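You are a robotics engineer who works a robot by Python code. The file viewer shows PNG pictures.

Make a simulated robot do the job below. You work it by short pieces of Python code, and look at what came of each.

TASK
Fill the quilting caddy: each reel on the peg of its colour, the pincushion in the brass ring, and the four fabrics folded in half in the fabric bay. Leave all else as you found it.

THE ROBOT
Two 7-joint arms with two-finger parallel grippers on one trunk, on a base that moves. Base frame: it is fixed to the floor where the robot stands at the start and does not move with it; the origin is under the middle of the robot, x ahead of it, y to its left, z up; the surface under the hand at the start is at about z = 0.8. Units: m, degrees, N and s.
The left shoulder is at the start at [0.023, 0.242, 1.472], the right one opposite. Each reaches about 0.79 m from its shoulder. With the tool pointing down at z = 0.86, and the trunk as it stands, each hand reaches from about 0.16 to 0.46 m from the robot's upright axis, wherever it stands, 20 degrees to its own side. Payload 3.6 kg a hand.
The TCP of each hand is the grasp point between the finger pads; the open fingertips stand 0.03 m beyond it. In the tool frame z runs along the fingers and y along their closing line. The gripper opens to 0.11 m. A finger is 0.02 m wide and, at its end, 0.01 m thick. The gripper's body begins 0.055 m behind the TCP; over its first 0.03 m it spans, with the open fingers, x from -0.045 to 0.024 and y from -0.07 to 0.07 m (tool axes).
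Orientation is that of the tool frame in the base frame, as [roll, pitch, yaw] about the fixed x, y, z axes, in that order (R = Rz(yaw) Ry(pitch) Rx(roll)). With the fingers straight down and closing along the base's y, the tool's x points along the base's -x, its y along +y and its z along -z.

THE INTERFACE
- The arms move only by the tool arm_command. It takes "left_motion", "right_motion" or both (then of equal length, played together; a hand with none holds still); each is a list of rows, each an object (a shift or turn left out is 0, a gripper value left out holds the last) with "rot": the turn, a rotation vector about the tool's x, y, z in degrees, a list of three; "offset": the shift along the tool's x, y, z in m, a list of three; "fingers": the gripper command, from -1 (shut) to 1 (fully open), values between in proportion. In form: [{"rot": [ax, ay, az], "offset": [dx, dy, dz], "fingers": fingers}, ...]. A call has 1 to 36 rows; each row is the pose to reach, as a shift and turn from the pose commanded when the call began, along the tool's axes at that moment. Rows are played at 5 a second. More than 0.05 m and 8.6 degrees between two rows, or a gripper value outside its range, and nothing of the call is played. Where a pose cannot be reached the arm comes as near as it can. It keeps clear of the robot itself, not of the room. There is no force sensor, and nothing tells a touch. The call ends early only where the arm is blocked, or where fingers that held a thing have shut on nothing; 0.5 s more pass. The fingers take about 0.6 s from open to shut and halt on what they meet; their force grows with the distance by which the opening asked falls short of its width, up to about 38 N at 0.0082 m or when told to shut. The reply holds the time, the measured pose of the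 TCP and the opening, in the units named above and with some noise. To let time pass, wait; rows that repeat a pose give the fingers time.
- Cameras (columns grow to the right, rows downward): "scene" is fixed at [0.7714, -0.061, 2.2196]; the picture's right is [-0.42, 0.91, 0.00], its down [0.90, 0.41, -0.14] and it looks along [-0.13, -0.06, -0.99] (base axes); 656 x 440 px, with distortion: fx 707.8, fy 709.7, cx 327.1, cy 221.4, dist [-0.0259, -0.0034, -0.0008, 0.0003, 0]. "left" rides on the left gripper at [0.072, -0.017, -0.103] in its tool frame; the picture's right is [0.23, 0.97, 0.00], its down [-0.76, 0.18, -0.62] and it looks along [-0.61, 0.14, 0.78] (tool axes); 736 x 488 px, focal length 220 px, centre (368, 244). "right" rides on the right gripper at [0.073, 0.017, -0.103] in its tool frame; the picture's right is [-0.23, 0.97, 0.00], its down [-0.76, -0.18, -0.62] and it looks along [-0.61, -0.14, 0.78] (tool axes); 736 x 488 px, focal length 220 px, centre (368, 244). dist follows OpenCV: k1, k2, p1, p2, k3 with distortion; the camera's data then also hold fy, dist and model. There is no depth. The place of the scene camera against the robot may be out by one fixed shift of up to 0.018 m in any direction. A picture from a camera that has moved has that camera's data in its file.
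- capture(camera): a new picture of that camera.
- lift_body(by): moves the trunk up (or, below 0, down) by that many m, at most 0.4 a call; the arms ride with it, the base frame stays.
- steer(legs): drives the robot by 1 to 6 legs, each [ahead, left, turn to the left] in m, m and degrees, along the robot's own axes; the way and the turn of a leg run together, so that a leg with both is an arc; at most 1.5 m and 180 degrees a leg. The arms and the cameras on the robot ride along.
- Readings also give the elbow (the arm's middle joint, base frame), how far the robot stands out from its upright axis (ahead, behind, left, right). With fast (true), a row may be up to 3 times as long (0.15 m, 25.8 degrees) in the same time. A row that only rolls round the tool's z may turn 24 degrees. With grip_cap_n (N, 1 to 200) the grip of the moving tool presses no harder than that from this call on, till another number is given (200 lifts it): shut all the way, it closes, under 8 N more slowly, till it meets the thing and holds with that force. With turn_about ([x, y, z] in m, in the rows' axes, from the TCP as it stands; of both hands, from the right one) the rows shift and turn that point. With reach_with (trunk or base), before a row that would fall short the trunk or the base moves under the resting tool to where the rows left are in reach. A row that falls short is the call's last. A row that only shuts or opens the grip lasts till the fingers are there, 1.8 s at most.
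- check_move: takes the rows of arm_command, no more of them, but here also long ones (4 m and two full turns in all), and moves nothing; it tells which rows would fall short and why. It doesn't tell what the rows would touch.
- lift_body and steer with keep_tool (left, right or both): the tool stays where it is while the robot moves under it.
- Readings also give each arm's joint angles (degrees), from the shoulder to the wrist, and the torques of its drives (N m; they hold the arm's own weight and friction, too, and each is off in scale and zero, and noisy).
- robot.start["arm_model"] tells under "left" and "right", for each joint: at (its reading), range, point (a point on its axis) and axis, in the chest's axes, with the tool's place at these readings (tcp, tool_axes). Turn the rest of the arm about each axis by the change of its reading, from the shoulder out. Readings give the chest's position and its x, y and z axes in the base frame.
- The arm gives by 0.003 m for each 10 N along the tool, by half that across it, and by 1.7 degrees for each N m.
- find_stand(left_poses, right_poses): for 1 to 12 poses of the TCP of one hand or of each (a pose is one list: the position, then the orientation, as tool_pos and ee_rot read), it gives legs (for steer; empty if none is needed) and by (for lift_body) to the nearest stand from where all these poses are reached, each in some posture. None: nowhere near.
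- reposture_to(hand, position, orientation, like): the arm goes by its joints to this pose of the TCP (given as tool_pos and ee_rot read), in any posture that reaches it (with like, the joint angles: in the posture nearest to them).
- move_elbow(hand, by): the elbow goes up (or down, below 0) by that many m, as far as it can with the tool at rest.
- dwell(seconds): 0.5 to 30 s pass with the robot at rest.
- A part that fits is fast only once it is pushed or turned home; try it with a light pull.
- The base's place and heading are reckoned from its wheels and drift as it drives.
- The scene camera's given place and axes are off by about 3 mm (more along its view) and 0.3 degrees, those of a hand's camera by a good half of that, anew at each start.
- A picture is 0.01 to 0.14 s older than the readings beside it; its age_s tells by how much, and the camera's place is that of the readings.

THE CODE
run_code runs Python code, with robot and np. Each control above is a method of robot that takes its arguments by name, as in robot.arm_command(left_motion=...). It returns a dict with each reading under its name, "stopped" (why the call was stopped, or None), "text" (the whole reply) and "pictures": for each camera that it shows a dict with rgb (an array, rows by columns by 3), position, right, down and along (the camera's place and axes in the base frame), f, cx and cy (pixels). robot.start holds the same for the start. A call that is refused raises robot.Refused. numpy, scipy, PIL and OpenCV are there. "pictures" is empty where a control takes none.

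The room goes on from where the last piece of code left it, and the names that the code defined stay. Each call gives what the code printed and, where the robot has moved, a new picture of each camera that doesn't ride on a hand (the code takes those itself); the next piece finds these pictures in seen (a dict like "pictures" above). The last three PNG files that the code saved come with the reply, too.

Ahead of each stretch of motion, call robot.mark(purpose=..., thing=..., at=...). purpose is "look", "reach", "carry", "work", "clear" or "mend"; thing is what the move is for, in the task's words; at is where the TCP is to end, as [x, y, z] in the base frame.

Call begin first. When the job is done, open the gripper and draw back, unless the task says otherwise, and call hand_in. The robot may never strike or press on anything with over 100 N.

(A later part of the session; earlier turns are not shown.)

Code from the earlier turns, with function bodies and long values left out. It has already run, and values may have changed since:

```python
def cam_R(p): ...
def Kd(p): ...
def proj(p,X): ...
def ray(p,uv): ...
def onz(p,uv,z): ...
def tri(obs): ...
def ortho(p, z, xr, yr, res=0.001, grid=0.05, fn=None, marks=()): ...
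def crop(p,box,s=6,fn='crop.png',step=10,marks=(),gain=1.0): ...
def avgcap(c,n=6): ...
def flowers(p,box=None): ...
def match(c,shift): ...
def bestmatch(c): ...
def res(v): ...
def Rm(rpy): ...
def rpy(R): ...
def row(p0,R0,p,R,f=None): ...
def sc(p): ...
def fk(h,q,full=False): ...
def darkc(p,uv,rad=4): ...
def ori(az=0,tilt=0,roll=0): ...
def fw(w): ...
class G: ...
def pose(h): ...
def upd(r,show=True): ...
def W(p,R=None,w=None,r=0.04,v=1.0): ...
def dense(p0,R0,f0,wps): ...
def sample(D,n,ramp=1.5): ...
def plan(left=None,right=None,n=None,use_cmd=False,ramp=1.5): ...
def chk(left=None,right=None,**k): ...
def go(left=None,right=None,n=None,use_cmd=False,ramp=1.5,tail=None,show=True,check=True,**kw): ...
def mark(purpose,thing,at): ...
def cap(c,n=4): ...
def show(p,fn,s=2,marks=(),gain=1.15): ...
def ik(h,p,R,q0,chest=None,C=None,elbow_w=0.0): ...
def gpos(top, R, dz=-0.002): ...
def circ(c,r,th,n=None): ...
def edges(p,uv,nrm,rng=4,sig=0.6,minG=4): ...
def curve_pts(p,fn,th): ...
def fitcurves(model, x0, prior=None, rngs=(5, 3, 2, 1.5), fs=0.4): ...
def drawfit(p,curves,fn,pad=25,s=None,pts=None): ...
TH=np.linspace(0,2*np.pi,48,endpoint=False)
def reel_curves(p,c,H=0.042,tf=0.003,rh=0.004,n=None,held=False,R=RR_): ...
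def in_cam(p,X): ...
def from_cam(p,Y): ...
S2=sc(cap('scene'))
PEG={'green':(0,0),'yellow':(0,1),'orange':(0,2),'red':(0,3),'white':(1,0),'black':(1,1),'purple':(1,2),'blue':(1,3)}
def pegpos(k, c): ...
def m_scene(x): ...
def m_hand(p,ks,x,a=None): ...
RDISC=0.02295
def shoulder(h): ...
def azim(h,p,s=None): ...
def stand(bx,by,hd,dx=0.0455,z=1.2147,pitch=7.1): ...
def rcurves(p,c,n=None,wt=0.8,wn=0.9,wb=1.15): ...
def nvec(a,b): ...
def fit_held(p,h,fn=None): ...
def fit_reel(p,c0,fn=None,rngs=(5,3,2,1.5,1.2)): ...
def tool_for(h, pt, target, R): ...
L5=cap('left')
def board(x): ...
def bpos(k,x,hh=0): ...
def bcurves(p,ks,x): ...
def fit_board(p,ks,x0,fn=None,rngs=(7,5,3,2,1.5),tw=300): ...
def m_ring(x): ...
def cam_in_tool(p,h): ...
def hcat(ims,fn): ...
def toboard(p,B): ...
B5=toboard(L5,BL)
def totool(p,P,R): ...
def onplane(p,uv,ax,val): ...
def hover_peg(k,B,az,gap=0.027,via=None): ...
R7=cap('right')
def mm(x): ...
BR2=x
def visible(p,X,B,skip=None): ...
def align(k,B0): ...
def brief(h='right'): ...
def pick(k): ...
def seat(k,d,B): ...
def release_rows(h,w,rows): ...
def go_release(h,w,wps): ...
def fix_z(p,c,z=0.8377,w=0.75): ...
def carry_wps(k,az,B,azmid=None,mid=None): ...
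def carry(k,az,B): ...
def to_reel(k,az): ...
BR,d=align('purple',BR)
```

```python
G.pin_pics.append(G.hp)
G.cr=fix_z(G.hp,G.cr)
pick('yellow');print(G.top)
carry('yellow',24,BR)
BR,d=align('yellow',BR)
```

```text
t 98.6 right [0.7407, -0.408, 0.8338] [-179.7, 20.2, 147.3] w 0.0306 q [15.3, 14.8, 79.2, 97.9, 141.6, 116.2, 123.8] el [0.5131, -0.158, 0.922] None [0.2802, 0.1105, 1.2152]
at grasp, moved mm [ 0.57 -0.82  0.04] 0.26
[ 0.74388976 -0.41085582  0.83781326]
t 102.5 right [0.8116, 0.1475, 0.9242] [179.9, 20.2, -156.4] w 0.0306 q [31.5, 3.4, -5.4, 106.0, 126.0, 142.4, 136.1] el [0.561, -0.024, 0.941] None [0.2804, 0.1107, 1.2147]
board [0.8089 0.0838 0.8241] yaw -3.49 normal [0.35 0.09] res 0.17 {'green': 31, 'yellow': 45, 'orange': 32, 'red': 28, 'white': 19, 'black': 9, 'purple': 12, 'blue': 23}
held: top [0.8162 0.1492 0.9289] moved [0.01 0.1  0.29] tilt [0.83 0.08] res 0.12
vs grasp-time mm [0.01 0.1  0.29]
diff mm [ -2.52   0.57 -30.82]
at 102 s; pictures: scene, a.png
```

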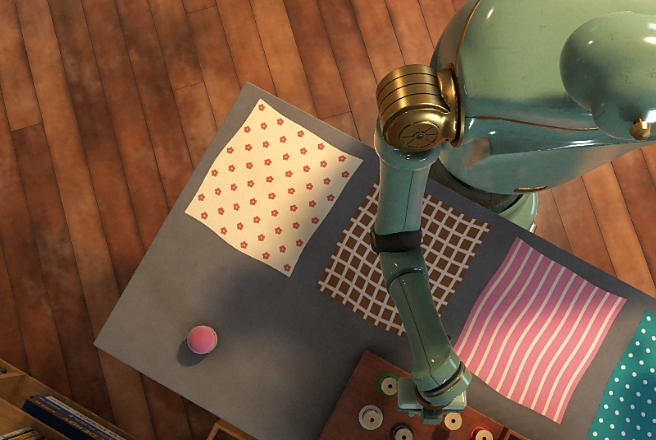

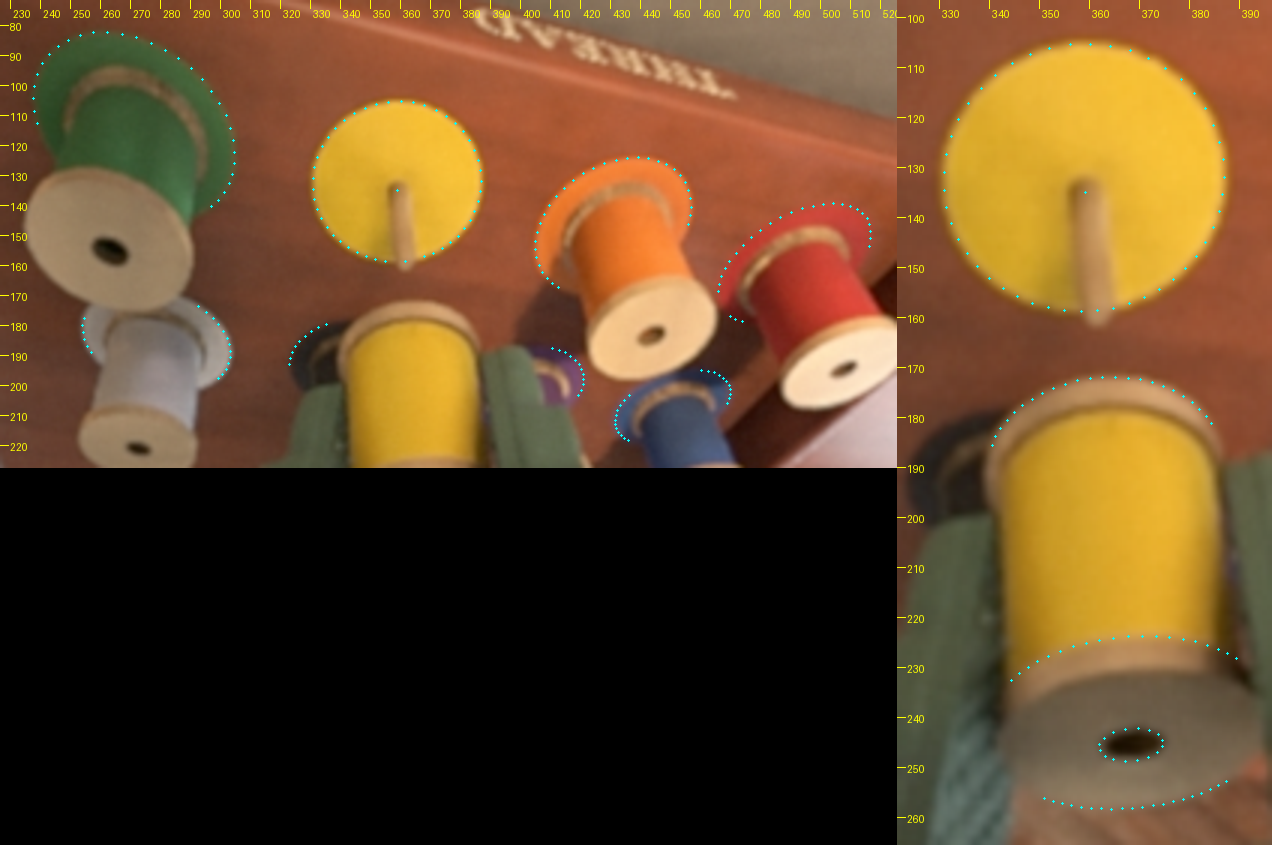

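```python
seat('yellow',d,BR)
ims=[crop(G.pin_pics[0],(145,55,285,190),4,None,gain=1.3),crop(G.pin_pics[2],(510,115,625,215),5,None,gain=1.3)]
hcat(ims,'a.png')
crop(L5,(95,185,185,250),10,'b.png',gain=1.3)
xs,e=fitcurves(lambda x:[(S2,lambda t:circ([x[0],x[1],0.828],x[2],t),np.radians(np.linspace(-150,30,30)))],[0.88,-0.285,0.027],rngs=(3,2,1.5));print(xs.round(4),e)
# ring in the board frame, from three pictures
B7=toboard(R7,BR2);B8=toboard(*G.ring_pic)
for b in (B5,B7,B8): b.pop('_f',None)
def m_ring(x):
    out=[];cc=np.array([x[0],x[1],0]);up=np.array([0,0,x[2]])
    for p in (B5,B7):
        dd=p['position']-cc;a=np.arctan2(dd[1],dd[0])
        out+=[(p,lambda t:circ(cc+up,x[3],t),a+np.linspace(-1.2,1.2,20)),(p,lambda t:circ(cc+up,x[4],t),a+np.linspace(-1.2,1.2,20)),(p,lambda t:circ(cc,x[4],t),a+np.linspace(-.6,.9,12)),(p,lambda t:circ(cc+up,x[3],t),a+np.pi+np.linspace(-1.2,1.2,20))]
    return out
xr,e=fitcurves(m_ring,[0.1415,0.083,0.012,0.0285,0.0325],rngs=(1.5,1.2,1.2,1));print('ring',xr.round(4),e)
cc=np.array([xr[0],xr[1],0]);cv_=[circ(cc+[0,0,xr[2]],xr[3],TH),circ(cc+[0,0,xr[2]],xr[4],TH),circ(cc,xr[4],TH)]
hcat([drawfit(p,cv_,None,pad=6,s=6) for p in (B5,B7)]+[drawfit(B8,cv_,None,pad=6,s=4)],'c.png')
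```

```text
t 104.1 right [0.809, 0.1489, 0.8642] [179.8, 20.2, -156.5] w 0.0306 q [25.5, -3.5, 0.2, 101.0, 131.6, 123.2, 142.2] el [0.5181, -0.0089, 0.927] None [0.2802, 0.1108, 1.2152]
held: top [0.8139 0.1506 0.8685] moved [0.33 0.23 0.11] tilt [ 0.52 -0.16] res 0.12
foot vs disc mm [0.6 1.1 0.4]
[ 0.8821 -0.2825  0.027 ] 0.07633908636893535
ring [0.1425 0.0827 0.0113 0.0307 0.031 ] 0.28818929057768655
at 104 s; pictures: scene, a.png, b.png, c.png
```

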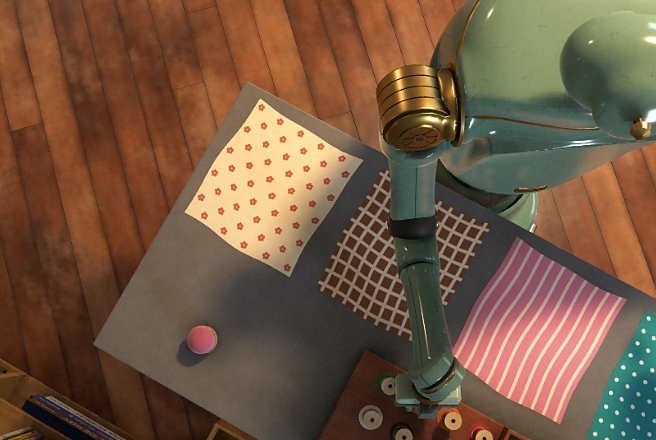

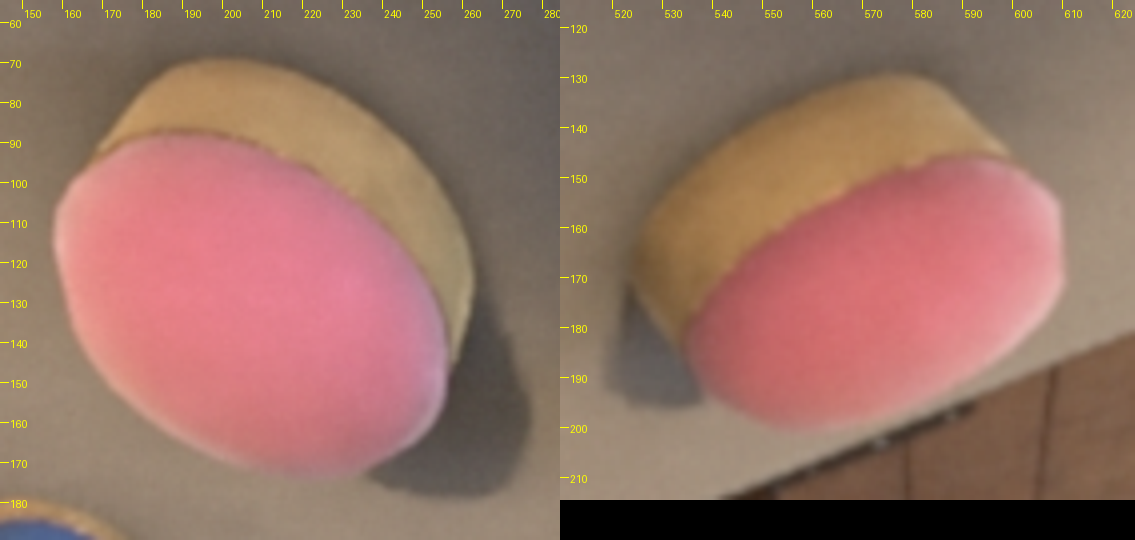

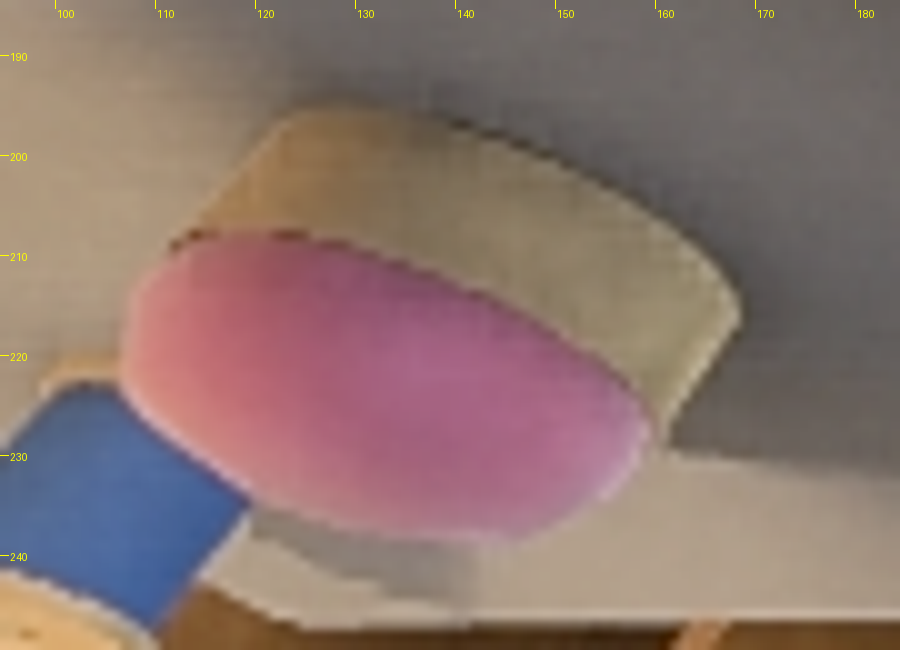

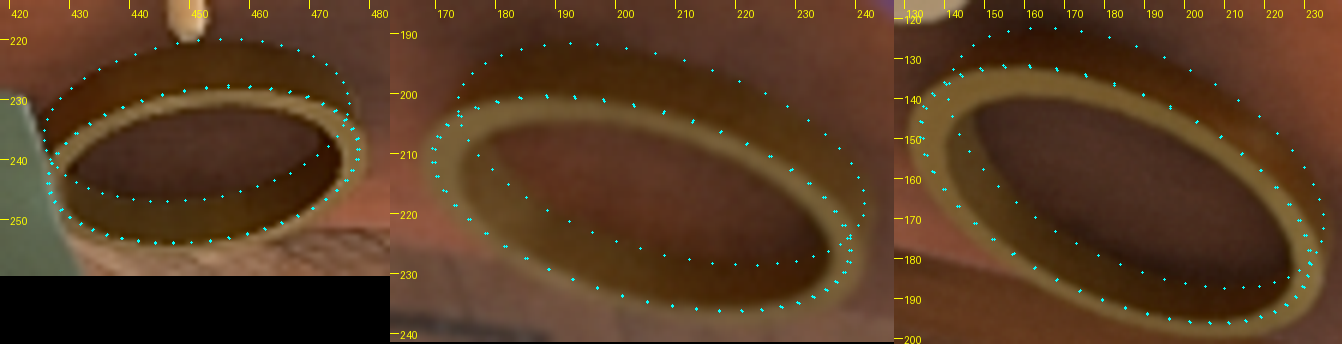

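```python
def m_ring(x,pp=None):
    out=[];cc=np.array([x[0],x[1],0]);up=np.array([0,0,x[2]])
    for p in pp or (B5,B7,B8):
        dd=p['position']-cc;a=np.arctan2(dd[1],dd[0])
        out+=[(p,lambda t:circ(cc+up,x[3],t),a+np.linspace(-1.2,1.2,20)),(p,lambda t:circ(cc+up,x[4],t),a+np.linspace(-1.2,1.2,20)),(p,lambda t:circ(cc,x[4],t),a+np.linspace(-.6,.9,12)),(p,lambda t:circ(cc+up,x[3],t),a+np.pi+np.linspace(-1.2,1.2,20))]
    return out
xr,e=fitcurves(m_ring,[0.1445,0.0835,0.0115,0.0285,0.033],rngs=(1.5,1.2,1.2,1));print('ring',xr.round(4),e)
cc=np.array([xr[0],xr[1],0]);cv_=[circ(cc+[0,0,xr[2]],xr[3],TH),circ(cc+[0,0,xr[2]],xr[4],TH),circ(cc,xr[4],TH)]
hcat([drawfit(p,cv_,None,pad=6,s=6) for p in (B5,B7)]+[drawfit(B8,cv_,None,pad=6,s=4)],'c.png')
def pcurves(p,c,Rb,hb,w=1.25):
    c=np.array(c);dd=p['position']-c;a=np.arctan2(dd[1],dd[0])
    return [(p,lambda t:circ(c,Rb,t),a+np.linspace(-w,w,30)),(p,lambda t:circ(c+[0,0,hb],Rb,t),a+np.linspace(-w,w,30))]
def m_pin(x): return sum([pcurves(p,x[:3],x[3],x[4]) for p in G.pin_pics],[])
xp,e=fitcurves(m_pin,[0.8855,-0.281,0.7937,0.026,0.018],rngs=(4,3,2,1.5));print('pin',xp.round(4),e)
def dome(c,hb,r,hh): return [circ(np.array(c)+[0,0,hb+hh*np.sin(a)],r*np.cos(a),TH[::2]) for a in np.radians([20,45,70])]
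hcat([drawfit(p,[f(t) for _,f,t in pcurves(p,xp[:3],xp[3],xp[4])]+dome(xp[:3],xp[4]+0.006,0.027,0.016),None,pad=10,s=4) for p in G.pin_pics],'a.png')
```

```text
ring [0.1447 0.0829 0.0118 0.0279 0.0331] 0.143730054626182
pin [ 0.8855 -0.281   0.7936  0.0266  0.0234] 0.2953844279056257
at 104 s; pictures: c.png, a.png
```

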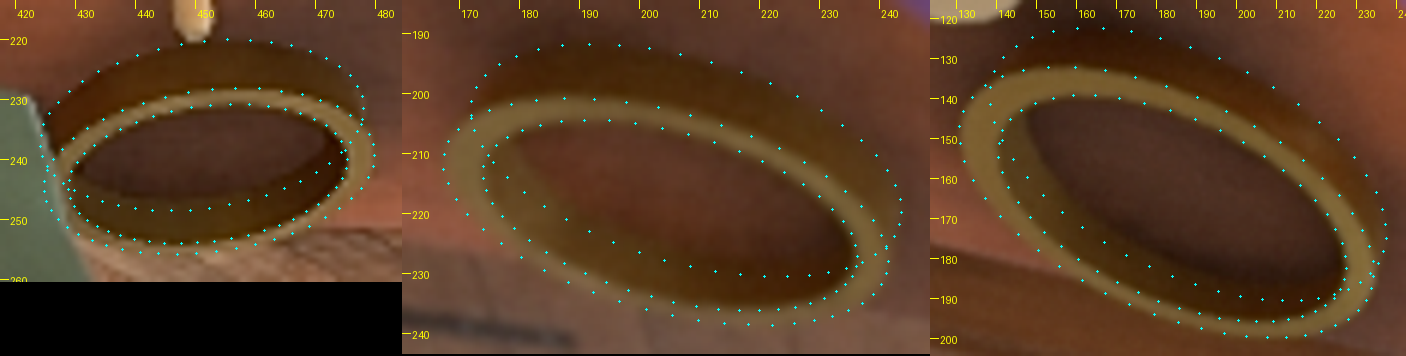

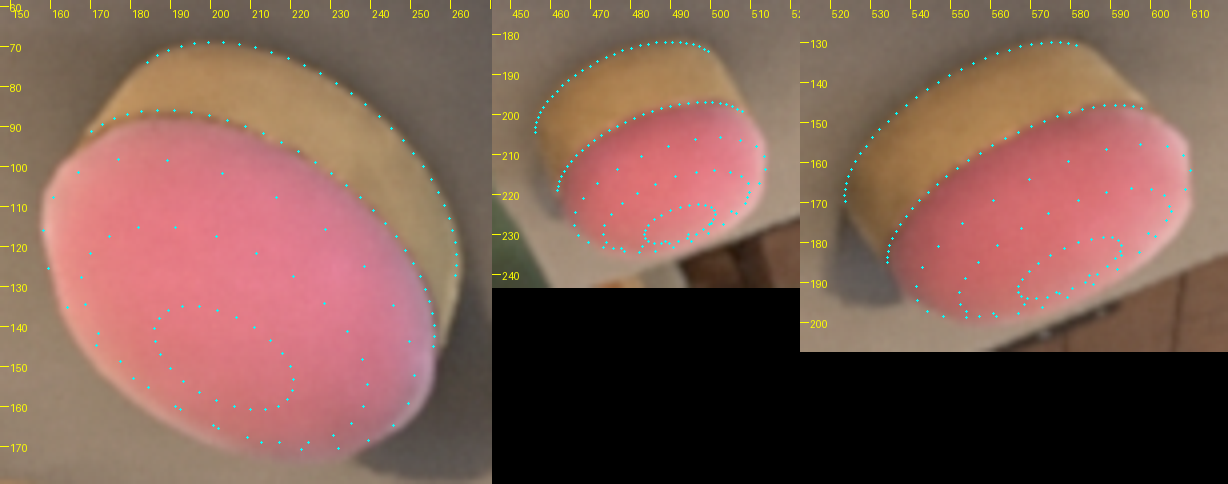

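```python
PIN=xp[:3].copy();RB,HB=0.0266,0.0234;RING=xr.copy()
def pinpos(c,R):
    z=R[:,2];return np.array(c)+[0,0,0.025]-z*((0.0468-0.025)/(-z[2]))
pr,Rr=pose('right');R=ori(-18,20);pg=pinpos(PIN,R);hv=pg-R[:,2]*0.065
up=pr+[0,0,0.075];u=hv-up;u[2]=0;u/=np.linalg.norm(u)
mark('reach','pincushion',pg)
go_release('right',0.042,[W(up,r=0.035),W(np.r_[(hv-u*0.06)[:2],0.935],R,r=0.05,w=0.08),W(hv,R)]);brief()
p=cap('right');G.hp=p
x,e=fitcurves(lambda x:pcurves(p,x[:3],RB,HB),PIN,prior=lambda x:(x-PIN)*np.array([50,50,1000]),rngs=(4,3,2,1.5));print(x.round(4),e)
hcat([crop(p,(0,0,736,330),1,None,step=0),drawfit(p,[f(t) for _,f,t in pcurves(p,x,RB,HB)]+dome(x,HB+0.006,0.027,0.016),None,pad=10,s=6)],'b.png')
```

```text
t 107.9 right [0.8589, -0.2723, 0.9013] [179.8, 20.0, 162.3] w 0.0803 q [20.5, 21.4, 49.4, 99.4, 137.0, 131.4, 129.9] el [0.5581, -0.1631, 0.942] None [0.2804, 0.1107, 1.2148]
[ 0.8853 -0.2803  0.7935] 0.3683812637377847
at 108 s; pictures: scene, b.png
```

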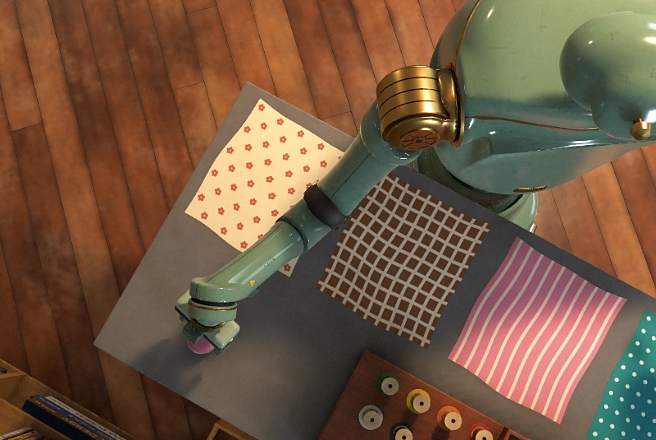

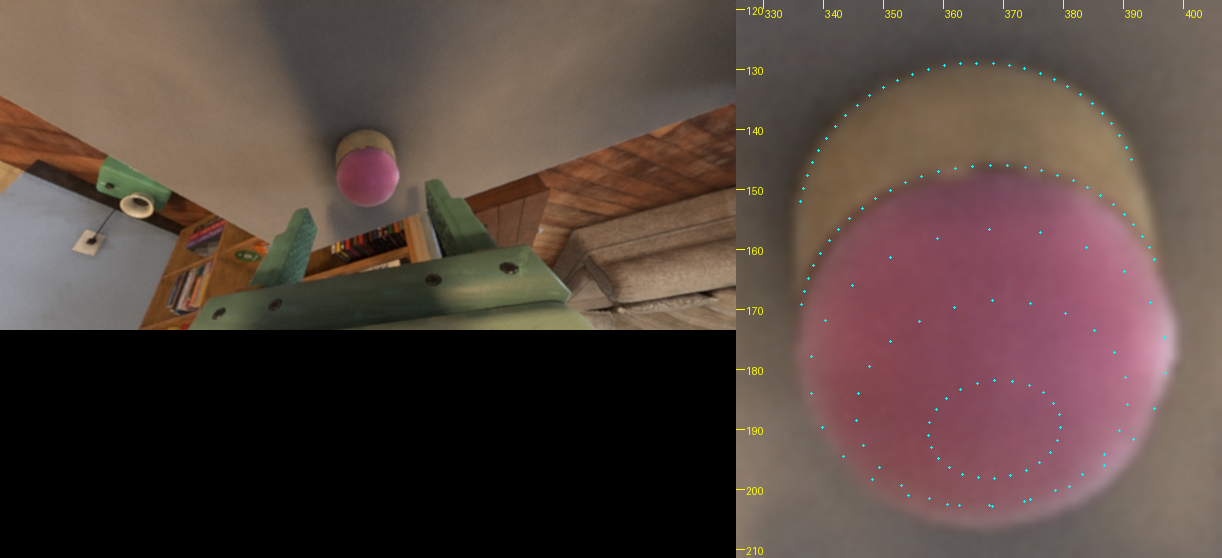

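```python
PIN=x.copy();pg=pinpos(PIN,R)
mark('reach','pincushion',pg)
go(right=[W(pg-R[:,2]*0.04,R,0.078,r=0.02),W(pg,R,0.072,v=0.6)],tail=[0.0],grip_cap_n=14,show=False);brief()
p=cap('right',6);G.gp=p
pp=G.pin_pics+[G.hp]
x2,e=fitcurves(lambda x:pcurves(p,x[:3],x[3],x[4],1.15),np.r_[PIN,RB,HB],prior=lambda x:(x-np.r_[PIN,RB,HB])*np.array([50,50,3000,100,100]),rngs=(3,2,1.5));print(x2.round(4),e)
drawfit(p,[f(t) for _,f,t in pcurves(p,x2[:3],x2[3],x2[4],1.15)],'a.png',pad=50,s=6)
```

```text
t 110.9 right [0.8773, -0.2776, 0.8401] [-179.9, 19.7, 161.8] w 0.0533 q [25.4, 16.7, 54.0, 87.6, 140.6, 112.3, 134.7] el [0.5682, -0.131, 0.9411] None [0.2803, 0.1105, 1.2152]
[ 0.8876 -0.2819  0.7935  0.0278  0.0227] 0.09147927722087351
at 111 s; pictures: scene, a.png
```

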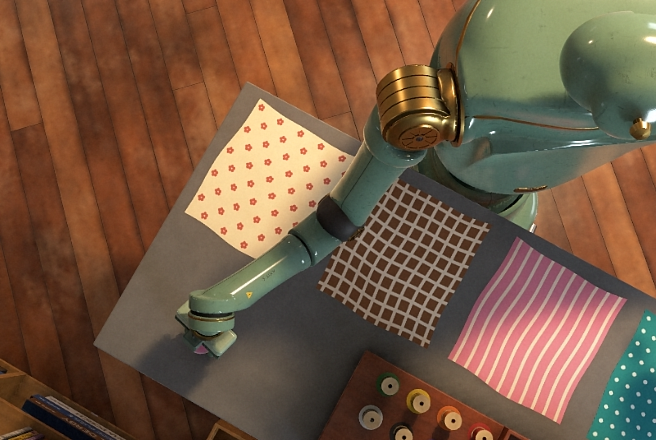

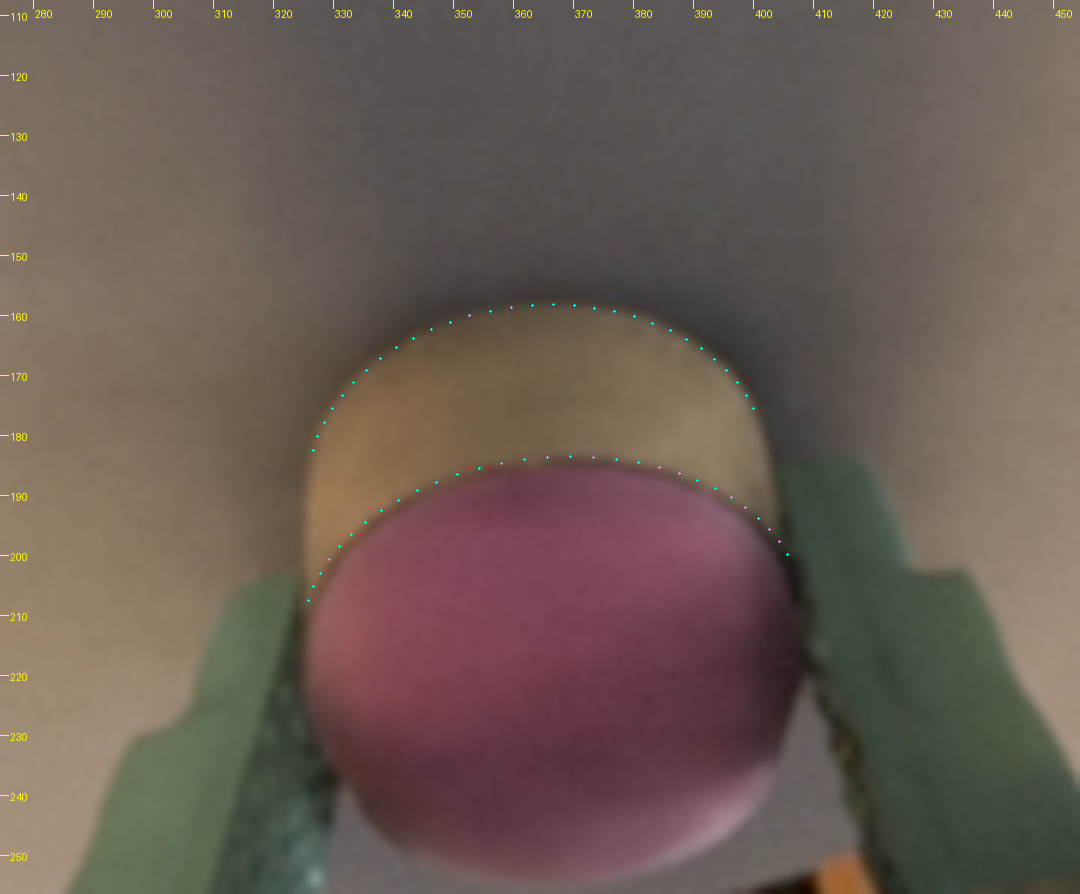

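```python
PP=G.pin_pics+[G.hp,G.gp]
def m_pin(x): return sum([pcurves(p,x[:3]+x[5+3*i:8+3*i],x[3],x[4],1.2) for i,p in enumerate(PP)],[])
x0=np.r_[0.8862,-0.2812,0.7936,0.027,0.0227,np.zeros(15)]
xp,e=fitcurves(m_pin,x0,prior=lambda x:np.r_[x[5:]*700,(x[2]-0.7936)*700],rngs=(3,2,1.5,1.2));print('pin',xp[:5].round(4),(xp[5:]*1000).round(1).reshape(-1,3).tolist(),e)
def m_ring2(x,p):
    cc=np.array([x[0],x[1],0]);up=np.array([0,0,x[2]]);dd=p['position']-cc;a=np.arctan2(dd[1],dd[0])
    return [(p,lambda t:circ(cc+up,x[3],t),a+np.linspace(-1.9,1.9,40)),(p,lambda t:circ(cc+up,x[4],t),a+np.linspace(-1.2,1.2,20)),(p,lambda t:circ(cc,x[4],t),a+np.linspace(-.6,.9,12)),(p,lambda t:circ(cc+up,x[3],t),a+np.pi+np.linspace(-1.2,1.2,20))]
ims=[]
for p in (B5,B7,B8):
    x,e=fitcurves(lambda x:m_ring2(x,p),RING,rngs=(1.5,1.2,1));print(x.round(4),round(e,2))
crop(B8,(122,112,246,208),9,'a.png',gain=1.5)
crop(B5,(418,212,486,262),14,'b.png',gain=1.5)
```

```text
pin [ 0.8862 -0.281   0.7939  0.0274  0.0228] [[-0.2, -0.3, 0.6], [-0.1, 0.2, -0.0], [-0.1, 0.4, 0.0], [0.0, 0.1, -0.7], [0.4, -0.5, 0.3]] 0.1768594358465985
[0.145  0.0828 0.012  0.0282 0.0331] 0.11
[0.1443 0.0828 0.0118 0.0278 0.0331] 0.09
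[0.1448 0.0828 0.0118 0.0279 0.0331] 0.1
at 111 s; pictures: a.png, b.png
```

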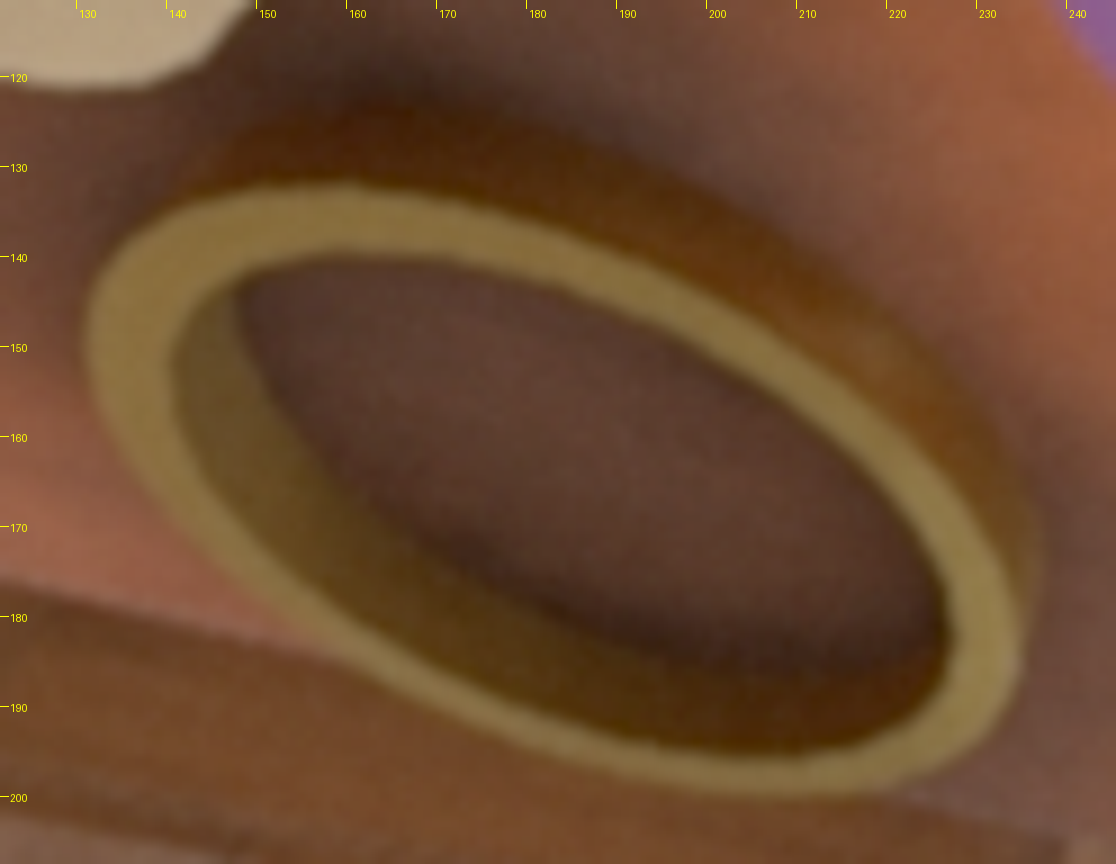

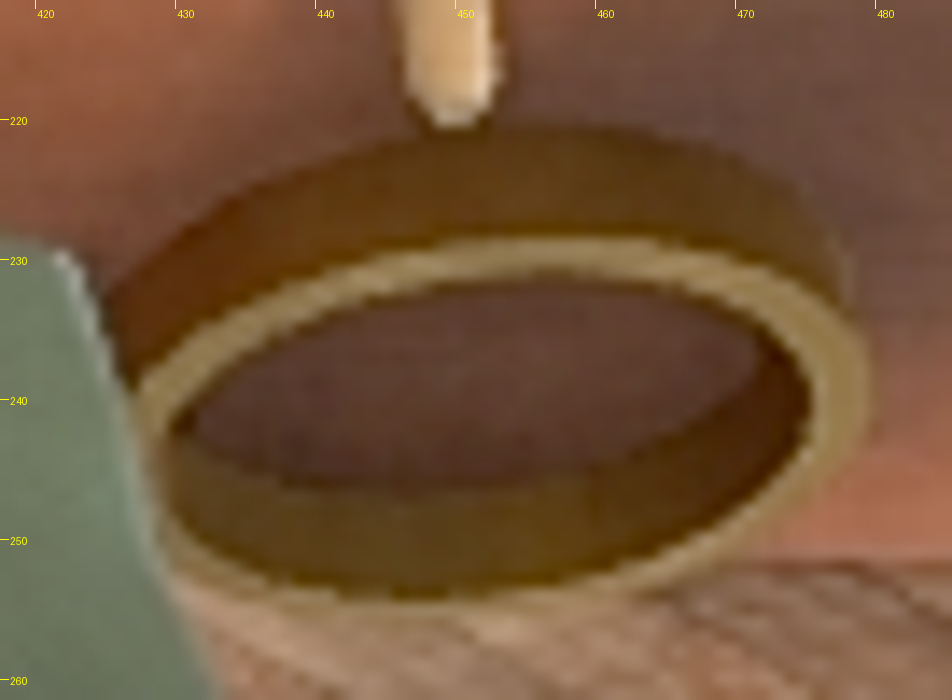

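```python
RB,HB=0.0272,0.0228;RING=np.array([0.1447,0.0828,0.012,0.0281,0.0331])
p=G.gp;x0=np.array([0.8866,-0.2815,0.7939])
cp,e=fitcurves(lambda x:pcurves(p,x,RB,HB,1.15),x0,prior=lambda x:(x-x0)*np.array([50,50,3000]),rngs=(2,1.5,1.2));print(cp.round(4),e)
G.pin=(in_cam(p,cp),cam_R(p)@np.array([0,0,1.]))
def ringpos(B,hh=0): o,R=board(B);return o+R@[RING[0],RING[1],hh]
pr,Rr=pose('right');R=ori(24,20);t=tool_for('right',cp,ringpos(BR,0.012+0.032),R)
up=np.r_[pr[:2],0.94];u=t-up;u[2]=0;u/=np.linalg.norm(u)
mark('carry','pincushion',t)
go(right=[W(up,r=0.055),W(np.r_[(t-u*0.035)[:2],0.938],R,r=0.04),W(t,R,v=0.8)],show=False);brief()
p=cap('right',8);G.rp=p
show(p,'a.png',marks=proj(p,[bpos(k,BR) for k in PEG]+[ringpos(BR,0.012)]))
```

```text
[ 0.8866 -0.2814  0.7939] 0.1213632334340054
t 114.7 right [0.9476, 0.1542, 0.9128] [-179.6, 20.1, -155.9] w 0.0533 q [51.9, -1.1, 11.5, 67.8, 135.5, 111.7, 139.1] el [0.6261, 0.032, 1.0121] None [0.2802, 0.1107, 1.2157]
at 115 s; pictures: scene, a.png
```

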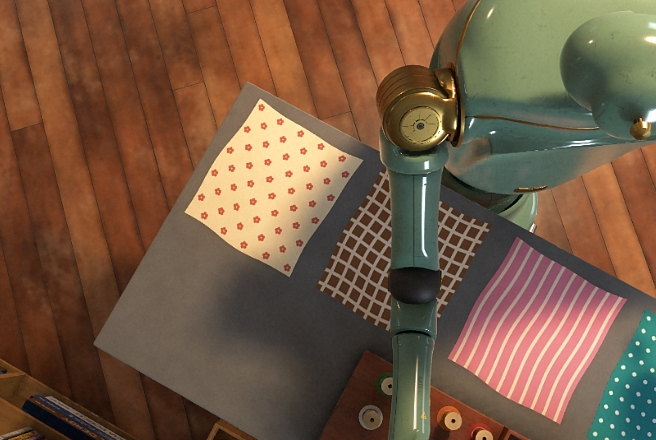

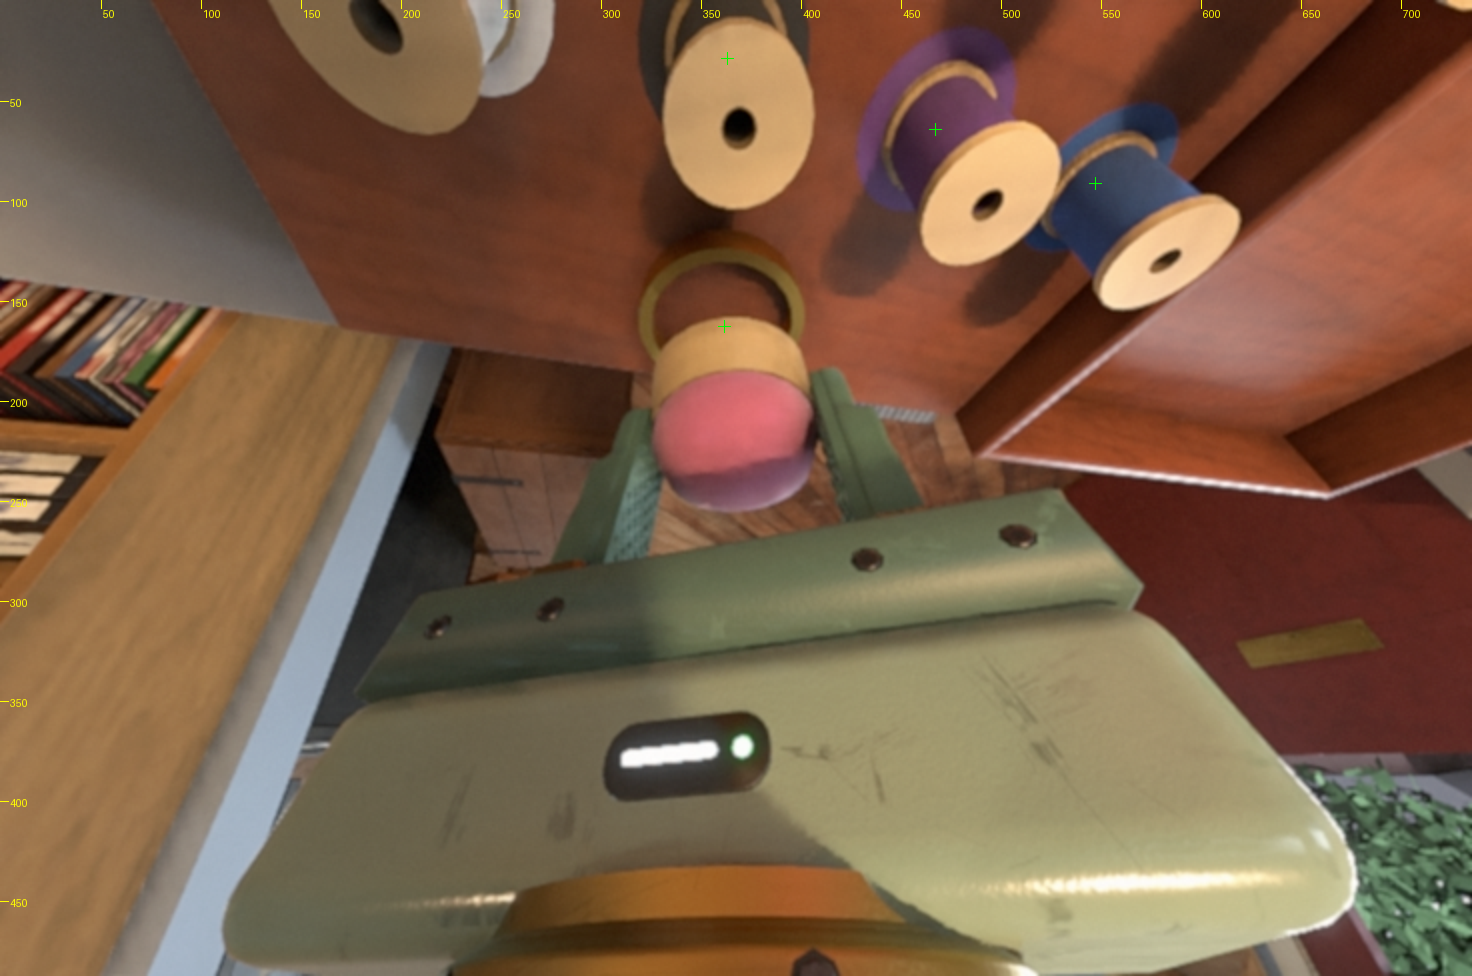

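```python
def align_pin(p,B0,wr=1.75):
    B0=np.array(B0);B=B0.copy()
    def rc(x):
        R=board(x)[1];n=R[:,2];c=ringpos(x,RING[2]);dd=p['position']-c;a=np.arctan2(dd[1],dd[0])
        return [(p,lambda t:circ(c,RING[3],t,n),a+np.linspace(-wr+.3,wr-.3,40)),(p,lambda t:circ(c,RING[4],t,n),a+np.linspace(-wr,wr,40))]
    for rngs in [(3,2),(1.5,1.2)]:
        vis={j:TH[visible(p,circ(bpos(j,B),RDISC,TH),B)] for j in PEG};vis={j:v for j,v in vis.items() if len(v)>=6}
        def mdl(x):
            R=board(x)[1];return [(p,(lambda t,j=j:circ(bpos(j,x),RDISC,t,R[:,2])),th) for j,th in vis.items()]+rc(x)
        B,e=fitcurves(mdl,B,prior=lambda x:(x-B0)*np.array([20,20,20,1000,2000,2000]),rngs=rngs)
    print('ring top',ringpos(B,RING[2]).round(4),'normal',np.degrees(board(B)[1][:2,2]).round(2),round(e,2))
    c0=from_cam(p,G.pin[0])
    c,e=fitcurves(lambda x:pcurves(p,x,RB,HB,1.2),c0,prior=lambda x:(x-c0)*np.array([50,50,2000]),rngs=(2,1.5,1.2));print('foot',c.round(4),'moved',((c-c0)*1000).round(2),round(e,2))
    cf,e=fitcurves(lambda x:pcurves(p,x,RB,HB,1.2),c0,rngs=(1.5,1.2));print('foot free',((cf-c0)*1000).round(2),round(e,2),'tilt of hand since grasp',np.degrees((cam_R(p).T@G.pin[1])[:2]).round(2))
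    d=ringpos(B,RING[2])-c;print('diff mm',(d*1000).round(2))
    drawfit(p,[f(t) for _,f,t in rc(B)+pcurves(p,c,RB,HB,1.2)],'a.png',pad=12,s=9)
    return B,d
BP,d=align_pin(G.rp,BR)
```

```text
ring top [0.9593 0.157  0.8359] normal [0.33 0.08] 0.15
foot [0.9575 0.1575 0.8668] moved [-0.28 -0.06 -0.03] 0.14
foot free [-0.11  0.   -0.27] 0.15 tilt of hand since grasp [-0.52  0.03]
diff mm [  1.76  -0.55 -30.87]
at 115 s; pictures: a.png
```

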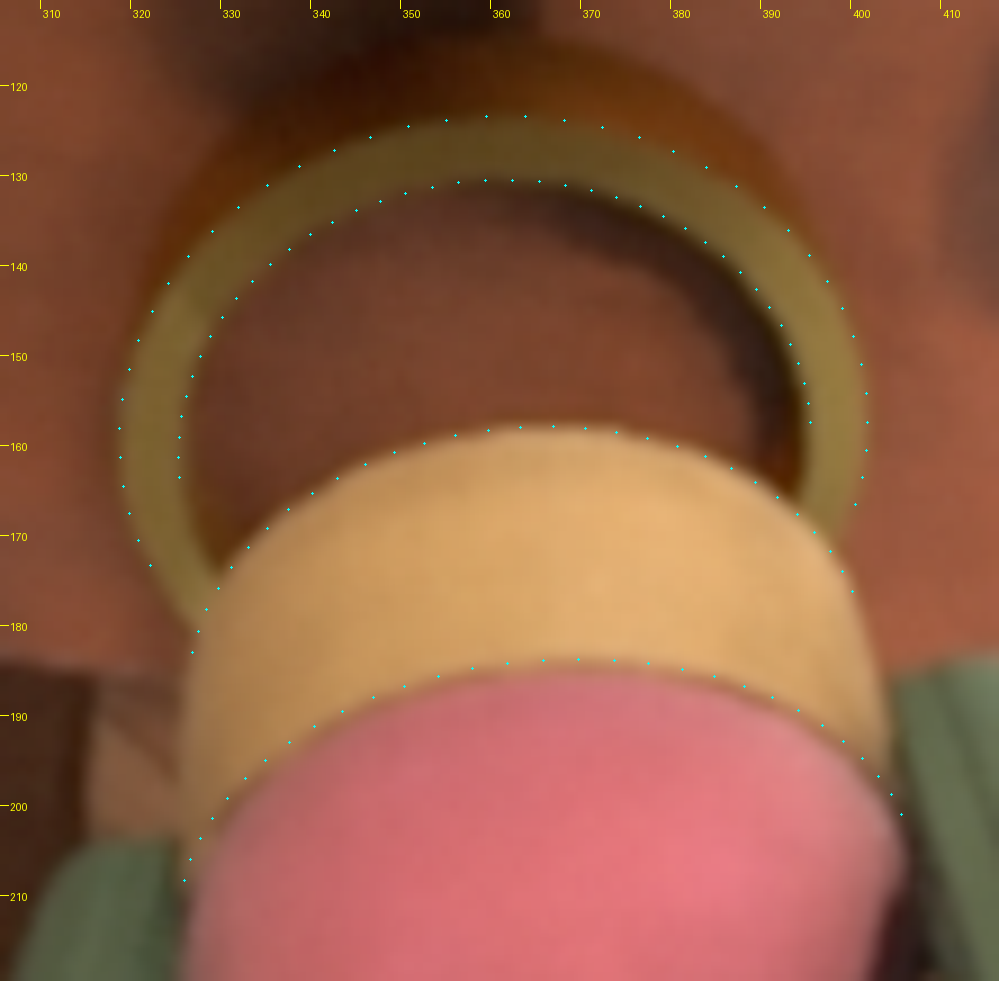

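```python
pr,Rr=pose('right');nn=board(BP)[1][:,2]
mark('carry','pincushion',pr+d-nn*0.012)
go(right=[W(pr+d+nn*0.003,v=0.3)],show=False);brief()
BP,d=align_pin(cap('right',8),BP,1.45)
```

```text
t 116.2 right [0.95, 0.1536, 0.8848] [-179.6, 20.1, -155.9] w 0.0533 q [51.0, -2.2, 14.1, 64.1, 137.0, 104.7, 141.2] el [0.6211, 0.0341, 1.009] None [0.2803, 0.1107, 1.2157]
ring top [0.9594 0.157  0.836 ] normal [0.25 0.11] 0.15
foot [0.9595 0.157  0.8387] moved [-0.39 -0.04  0.08] 0.15
foot free [-0.69 -0.12  0.47] 0.14 tilt of hand since grasp [-0.5   0.07]
diff mm [-0.12 -0.03 -2.7 ]
at 116 s; pictures: scene, a.png
```

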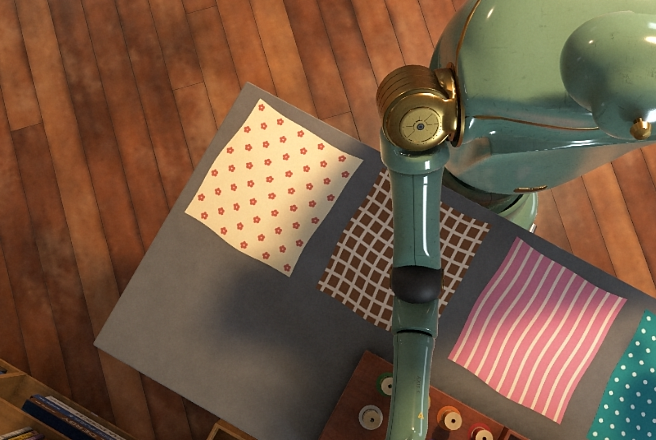

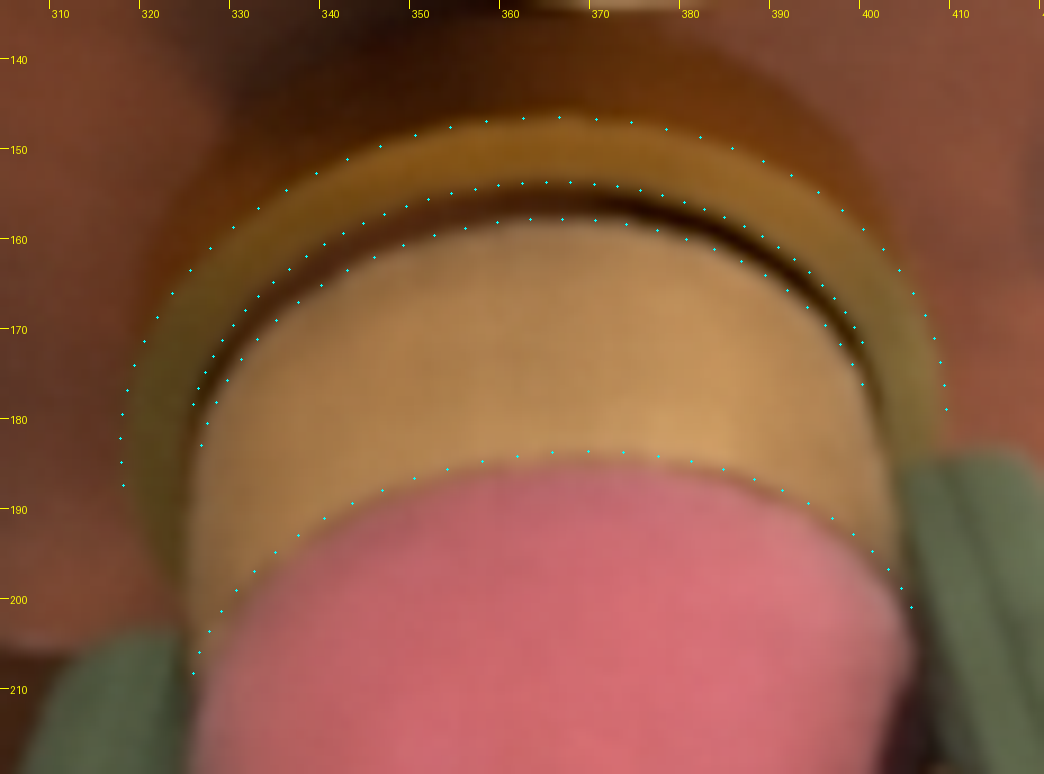

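```python
pr,Rr=pose('right');nn=board(BP)[1][:,2];tq0=np.array(G.st['right_joint torques'])
mark('carry','pincushion',pr+d-nn*0.0125)
go(right=[W(pr+d-nn*0.0125,v=0.1)],show=False);brief();print(np.array(G.st['right_joint torques'])-tq0, G.cmd['right'][0])
p=cap('right',8)
c0=from_cam(p,G.pin[0])
c,e=fitcurves(lambda x:pcurves(p,x,RB,HB,1.2)[1:],c0,prior=lambda x:(x-c0)*np.array([500,500,50]),rngs=(3,2,1.5));print('foot',c.round(4),'moved',((c-c0)*1000).round(2),'ring floor',ringpos(BP).round(4))
drawfit(p,[f(t) for _,f,t in pcurves(p,c0,RB,HB,1.2)]+[circ(ringpos(BP,0.012),RING[4],TH)],'a.png',pad=25,s=7)
```

```text
t 117.4 right [0.949, 0.1538, 0.8725] [-179.7, 20.3, -156.0] w 0.0533 q [50.5, -2.7, 15.2, 62.8, 137.7, 101.6, 142.2] el [0.6178, 0.0351, 1.0061] None [0.2797, 0.1105, 1.2158]
[-4.1  -1.2   0.49 -1.62  0.07  0.28 -0.09] [0.94982568 0.15354559 0.86960285]
foot [0.9601 0.1571 0.8256] moved [ 0.86 -0.54 -0.75] ring floor [0.9593 0.157  0.824 ]
at 117 s; pictures: scene, a.png
```

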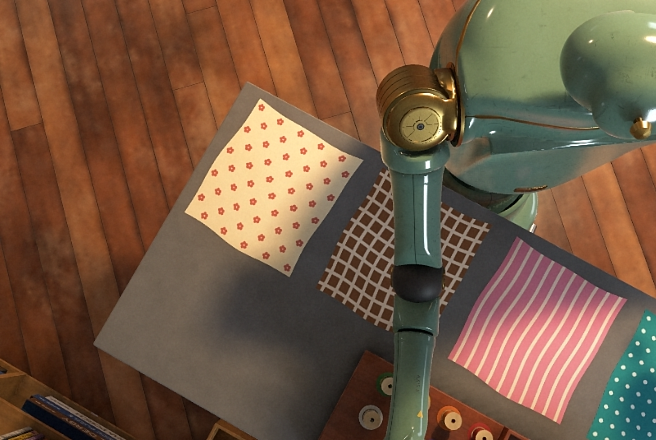

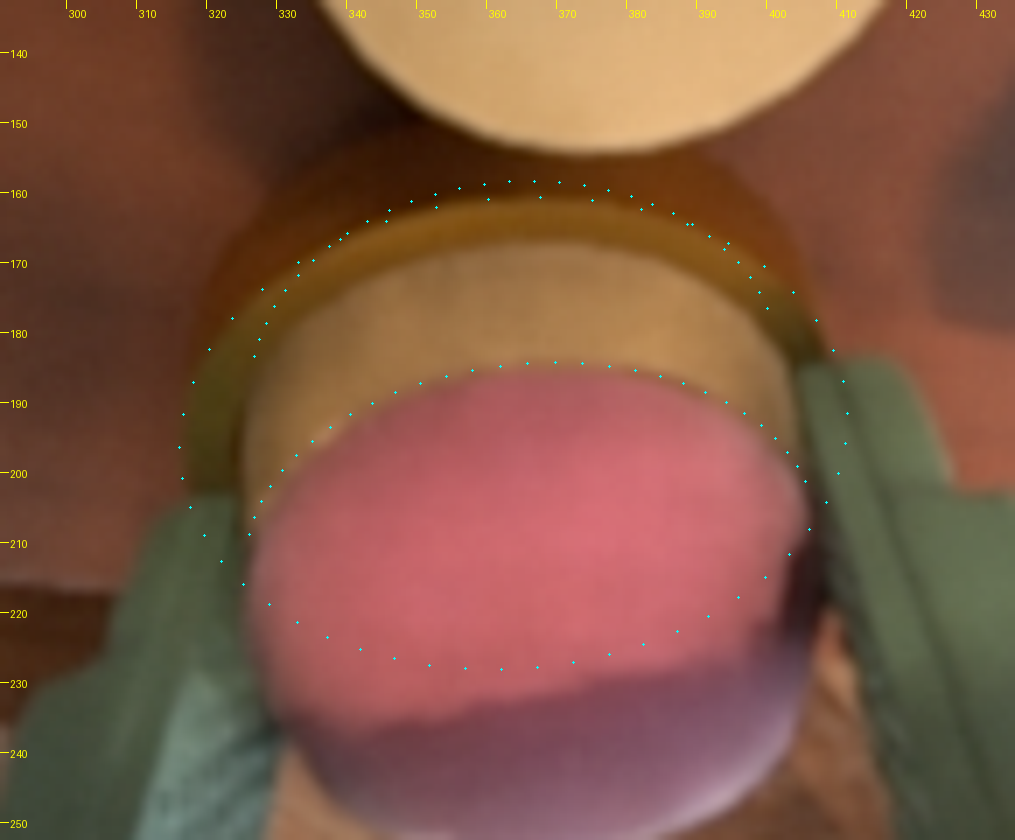

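```python
ims=[]
for q in (B5,B7,B8):
    cc=np.array([RING[0],RING[1],0]);dd=q['position']-cc;a=np.arctan2(dd[1],dd[0]);th=a+np.pi+np.linspace(-.8,.8,24)
    xx,e=fitcurves(lambda x:m_ring2(x,q),RING,rngs=(1.5,1.2,1))
    zf,e=fitcurves(lambda x:[(q,lambda t:circ([xx[0],xx[1],x[0]],xx[3],t),th)],[0.001],rngs=(3,2,1.5));print(zf.round(4),e)
    ims.append(drawfit(q,[circ([xx[0],xx[1],0],xx[3],th),circ([xx[0],xx[1],xx[2]],xx[3],TH)],None,pad=10,s=5))
hcat(ims,'a.png')
# the fingertips as the camera sees them
Tt=totool(p,*pose('right'))
print(onplane(Tt,[(405.5,184.5),(324,203.5)],0,0.01).round(4))
print(onz(p,[(405.5,184.5),(324,203.5)],0.838).round(4), ringpos(BP,0.012))
v=ray(p,[(405.5,184.5),(324,203.5)]);P,Rr=pose('right')
for vv,yy in zip(v,(0.02665,-0.02665)):
    o=Rr.T@(p['position']-P);w=Rr.T@vv;X=o+w*((yy-o[1])/w[1]);print(X.round(4),(P+Rr@X).round(4))
```

```text
[-0.] 0.13477125311965008
[-0.0003] 0.30959230630269097
[0.0003] 0.15231213719465286
[[ 0.01    0.0282  0.0332]
 [ 0.01   -0.0273  0.0311]]
[[0.9394 0.1802 0.838 ]
 [0.9636 0.1293 0.838 ]] [0.959368   0.15700233 0.83603618]
[0.0191 0.0266 0.0136] [0.9262 0.1727 0.853 ]
[ 0.011  -0.0266  0.0291] [0.9597 0.1292 0.8415]
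at 117 s; pictures: a.png
```

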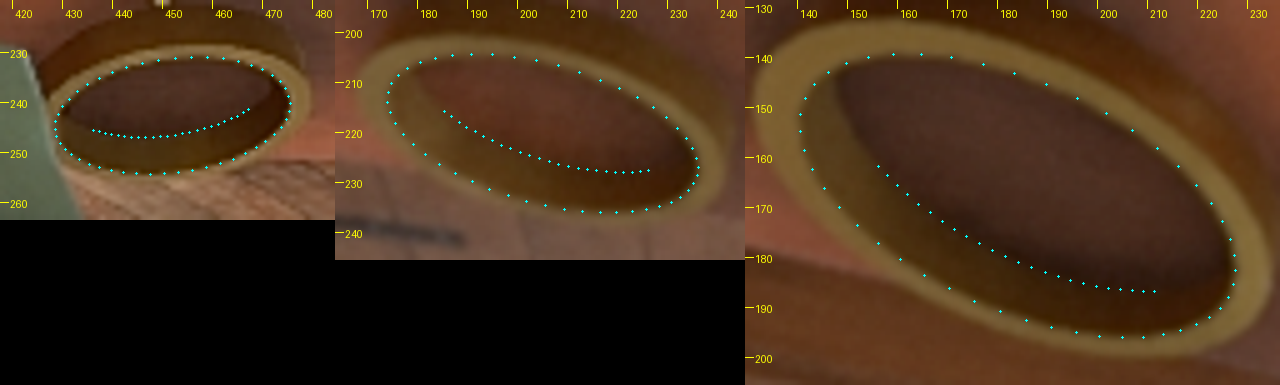

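```python
pc,Rc=G.cmd['right']
mark('work','pincushion',pc-nn*0.0035)
go(right=[W(pc-nn*0.0035,v=0.05)],use_cmd=True,show=False);brief();print(np.array(G.st['right_joint torques'])-tq0, G.cmd['right'][0])
p=cap('right',8)
c0=from_cam(p,G.pin[0]);print(c0)
drawfit(p,[f(t) for _,f,t in pcurves(p,c0,RB,HB,1.2)]+[circ(ringpos(BP,0.012),RING[4],TH)],'a.png',pad=25,s=7)
```

```text
t 118.3 right [0.9489, 0.1536, 0.8723] [-180.0, 20.5, -156.1] w 0.0533 q [50.4, -2.8, 15.6, 62.8, 138.0, 101.2, 142.2] el [0.617, 0.035, 1.006] None [0.2788, 0.1105, 1.2157]
[-6.19 -0.99  0.42 -3.55 -0.02  0.67 -0.15] [0.94981035 0.1535388  0.86610289]
[0.95922531 0.15763343 0.82619642]
at 118 s; pictures: scene, a.png
```

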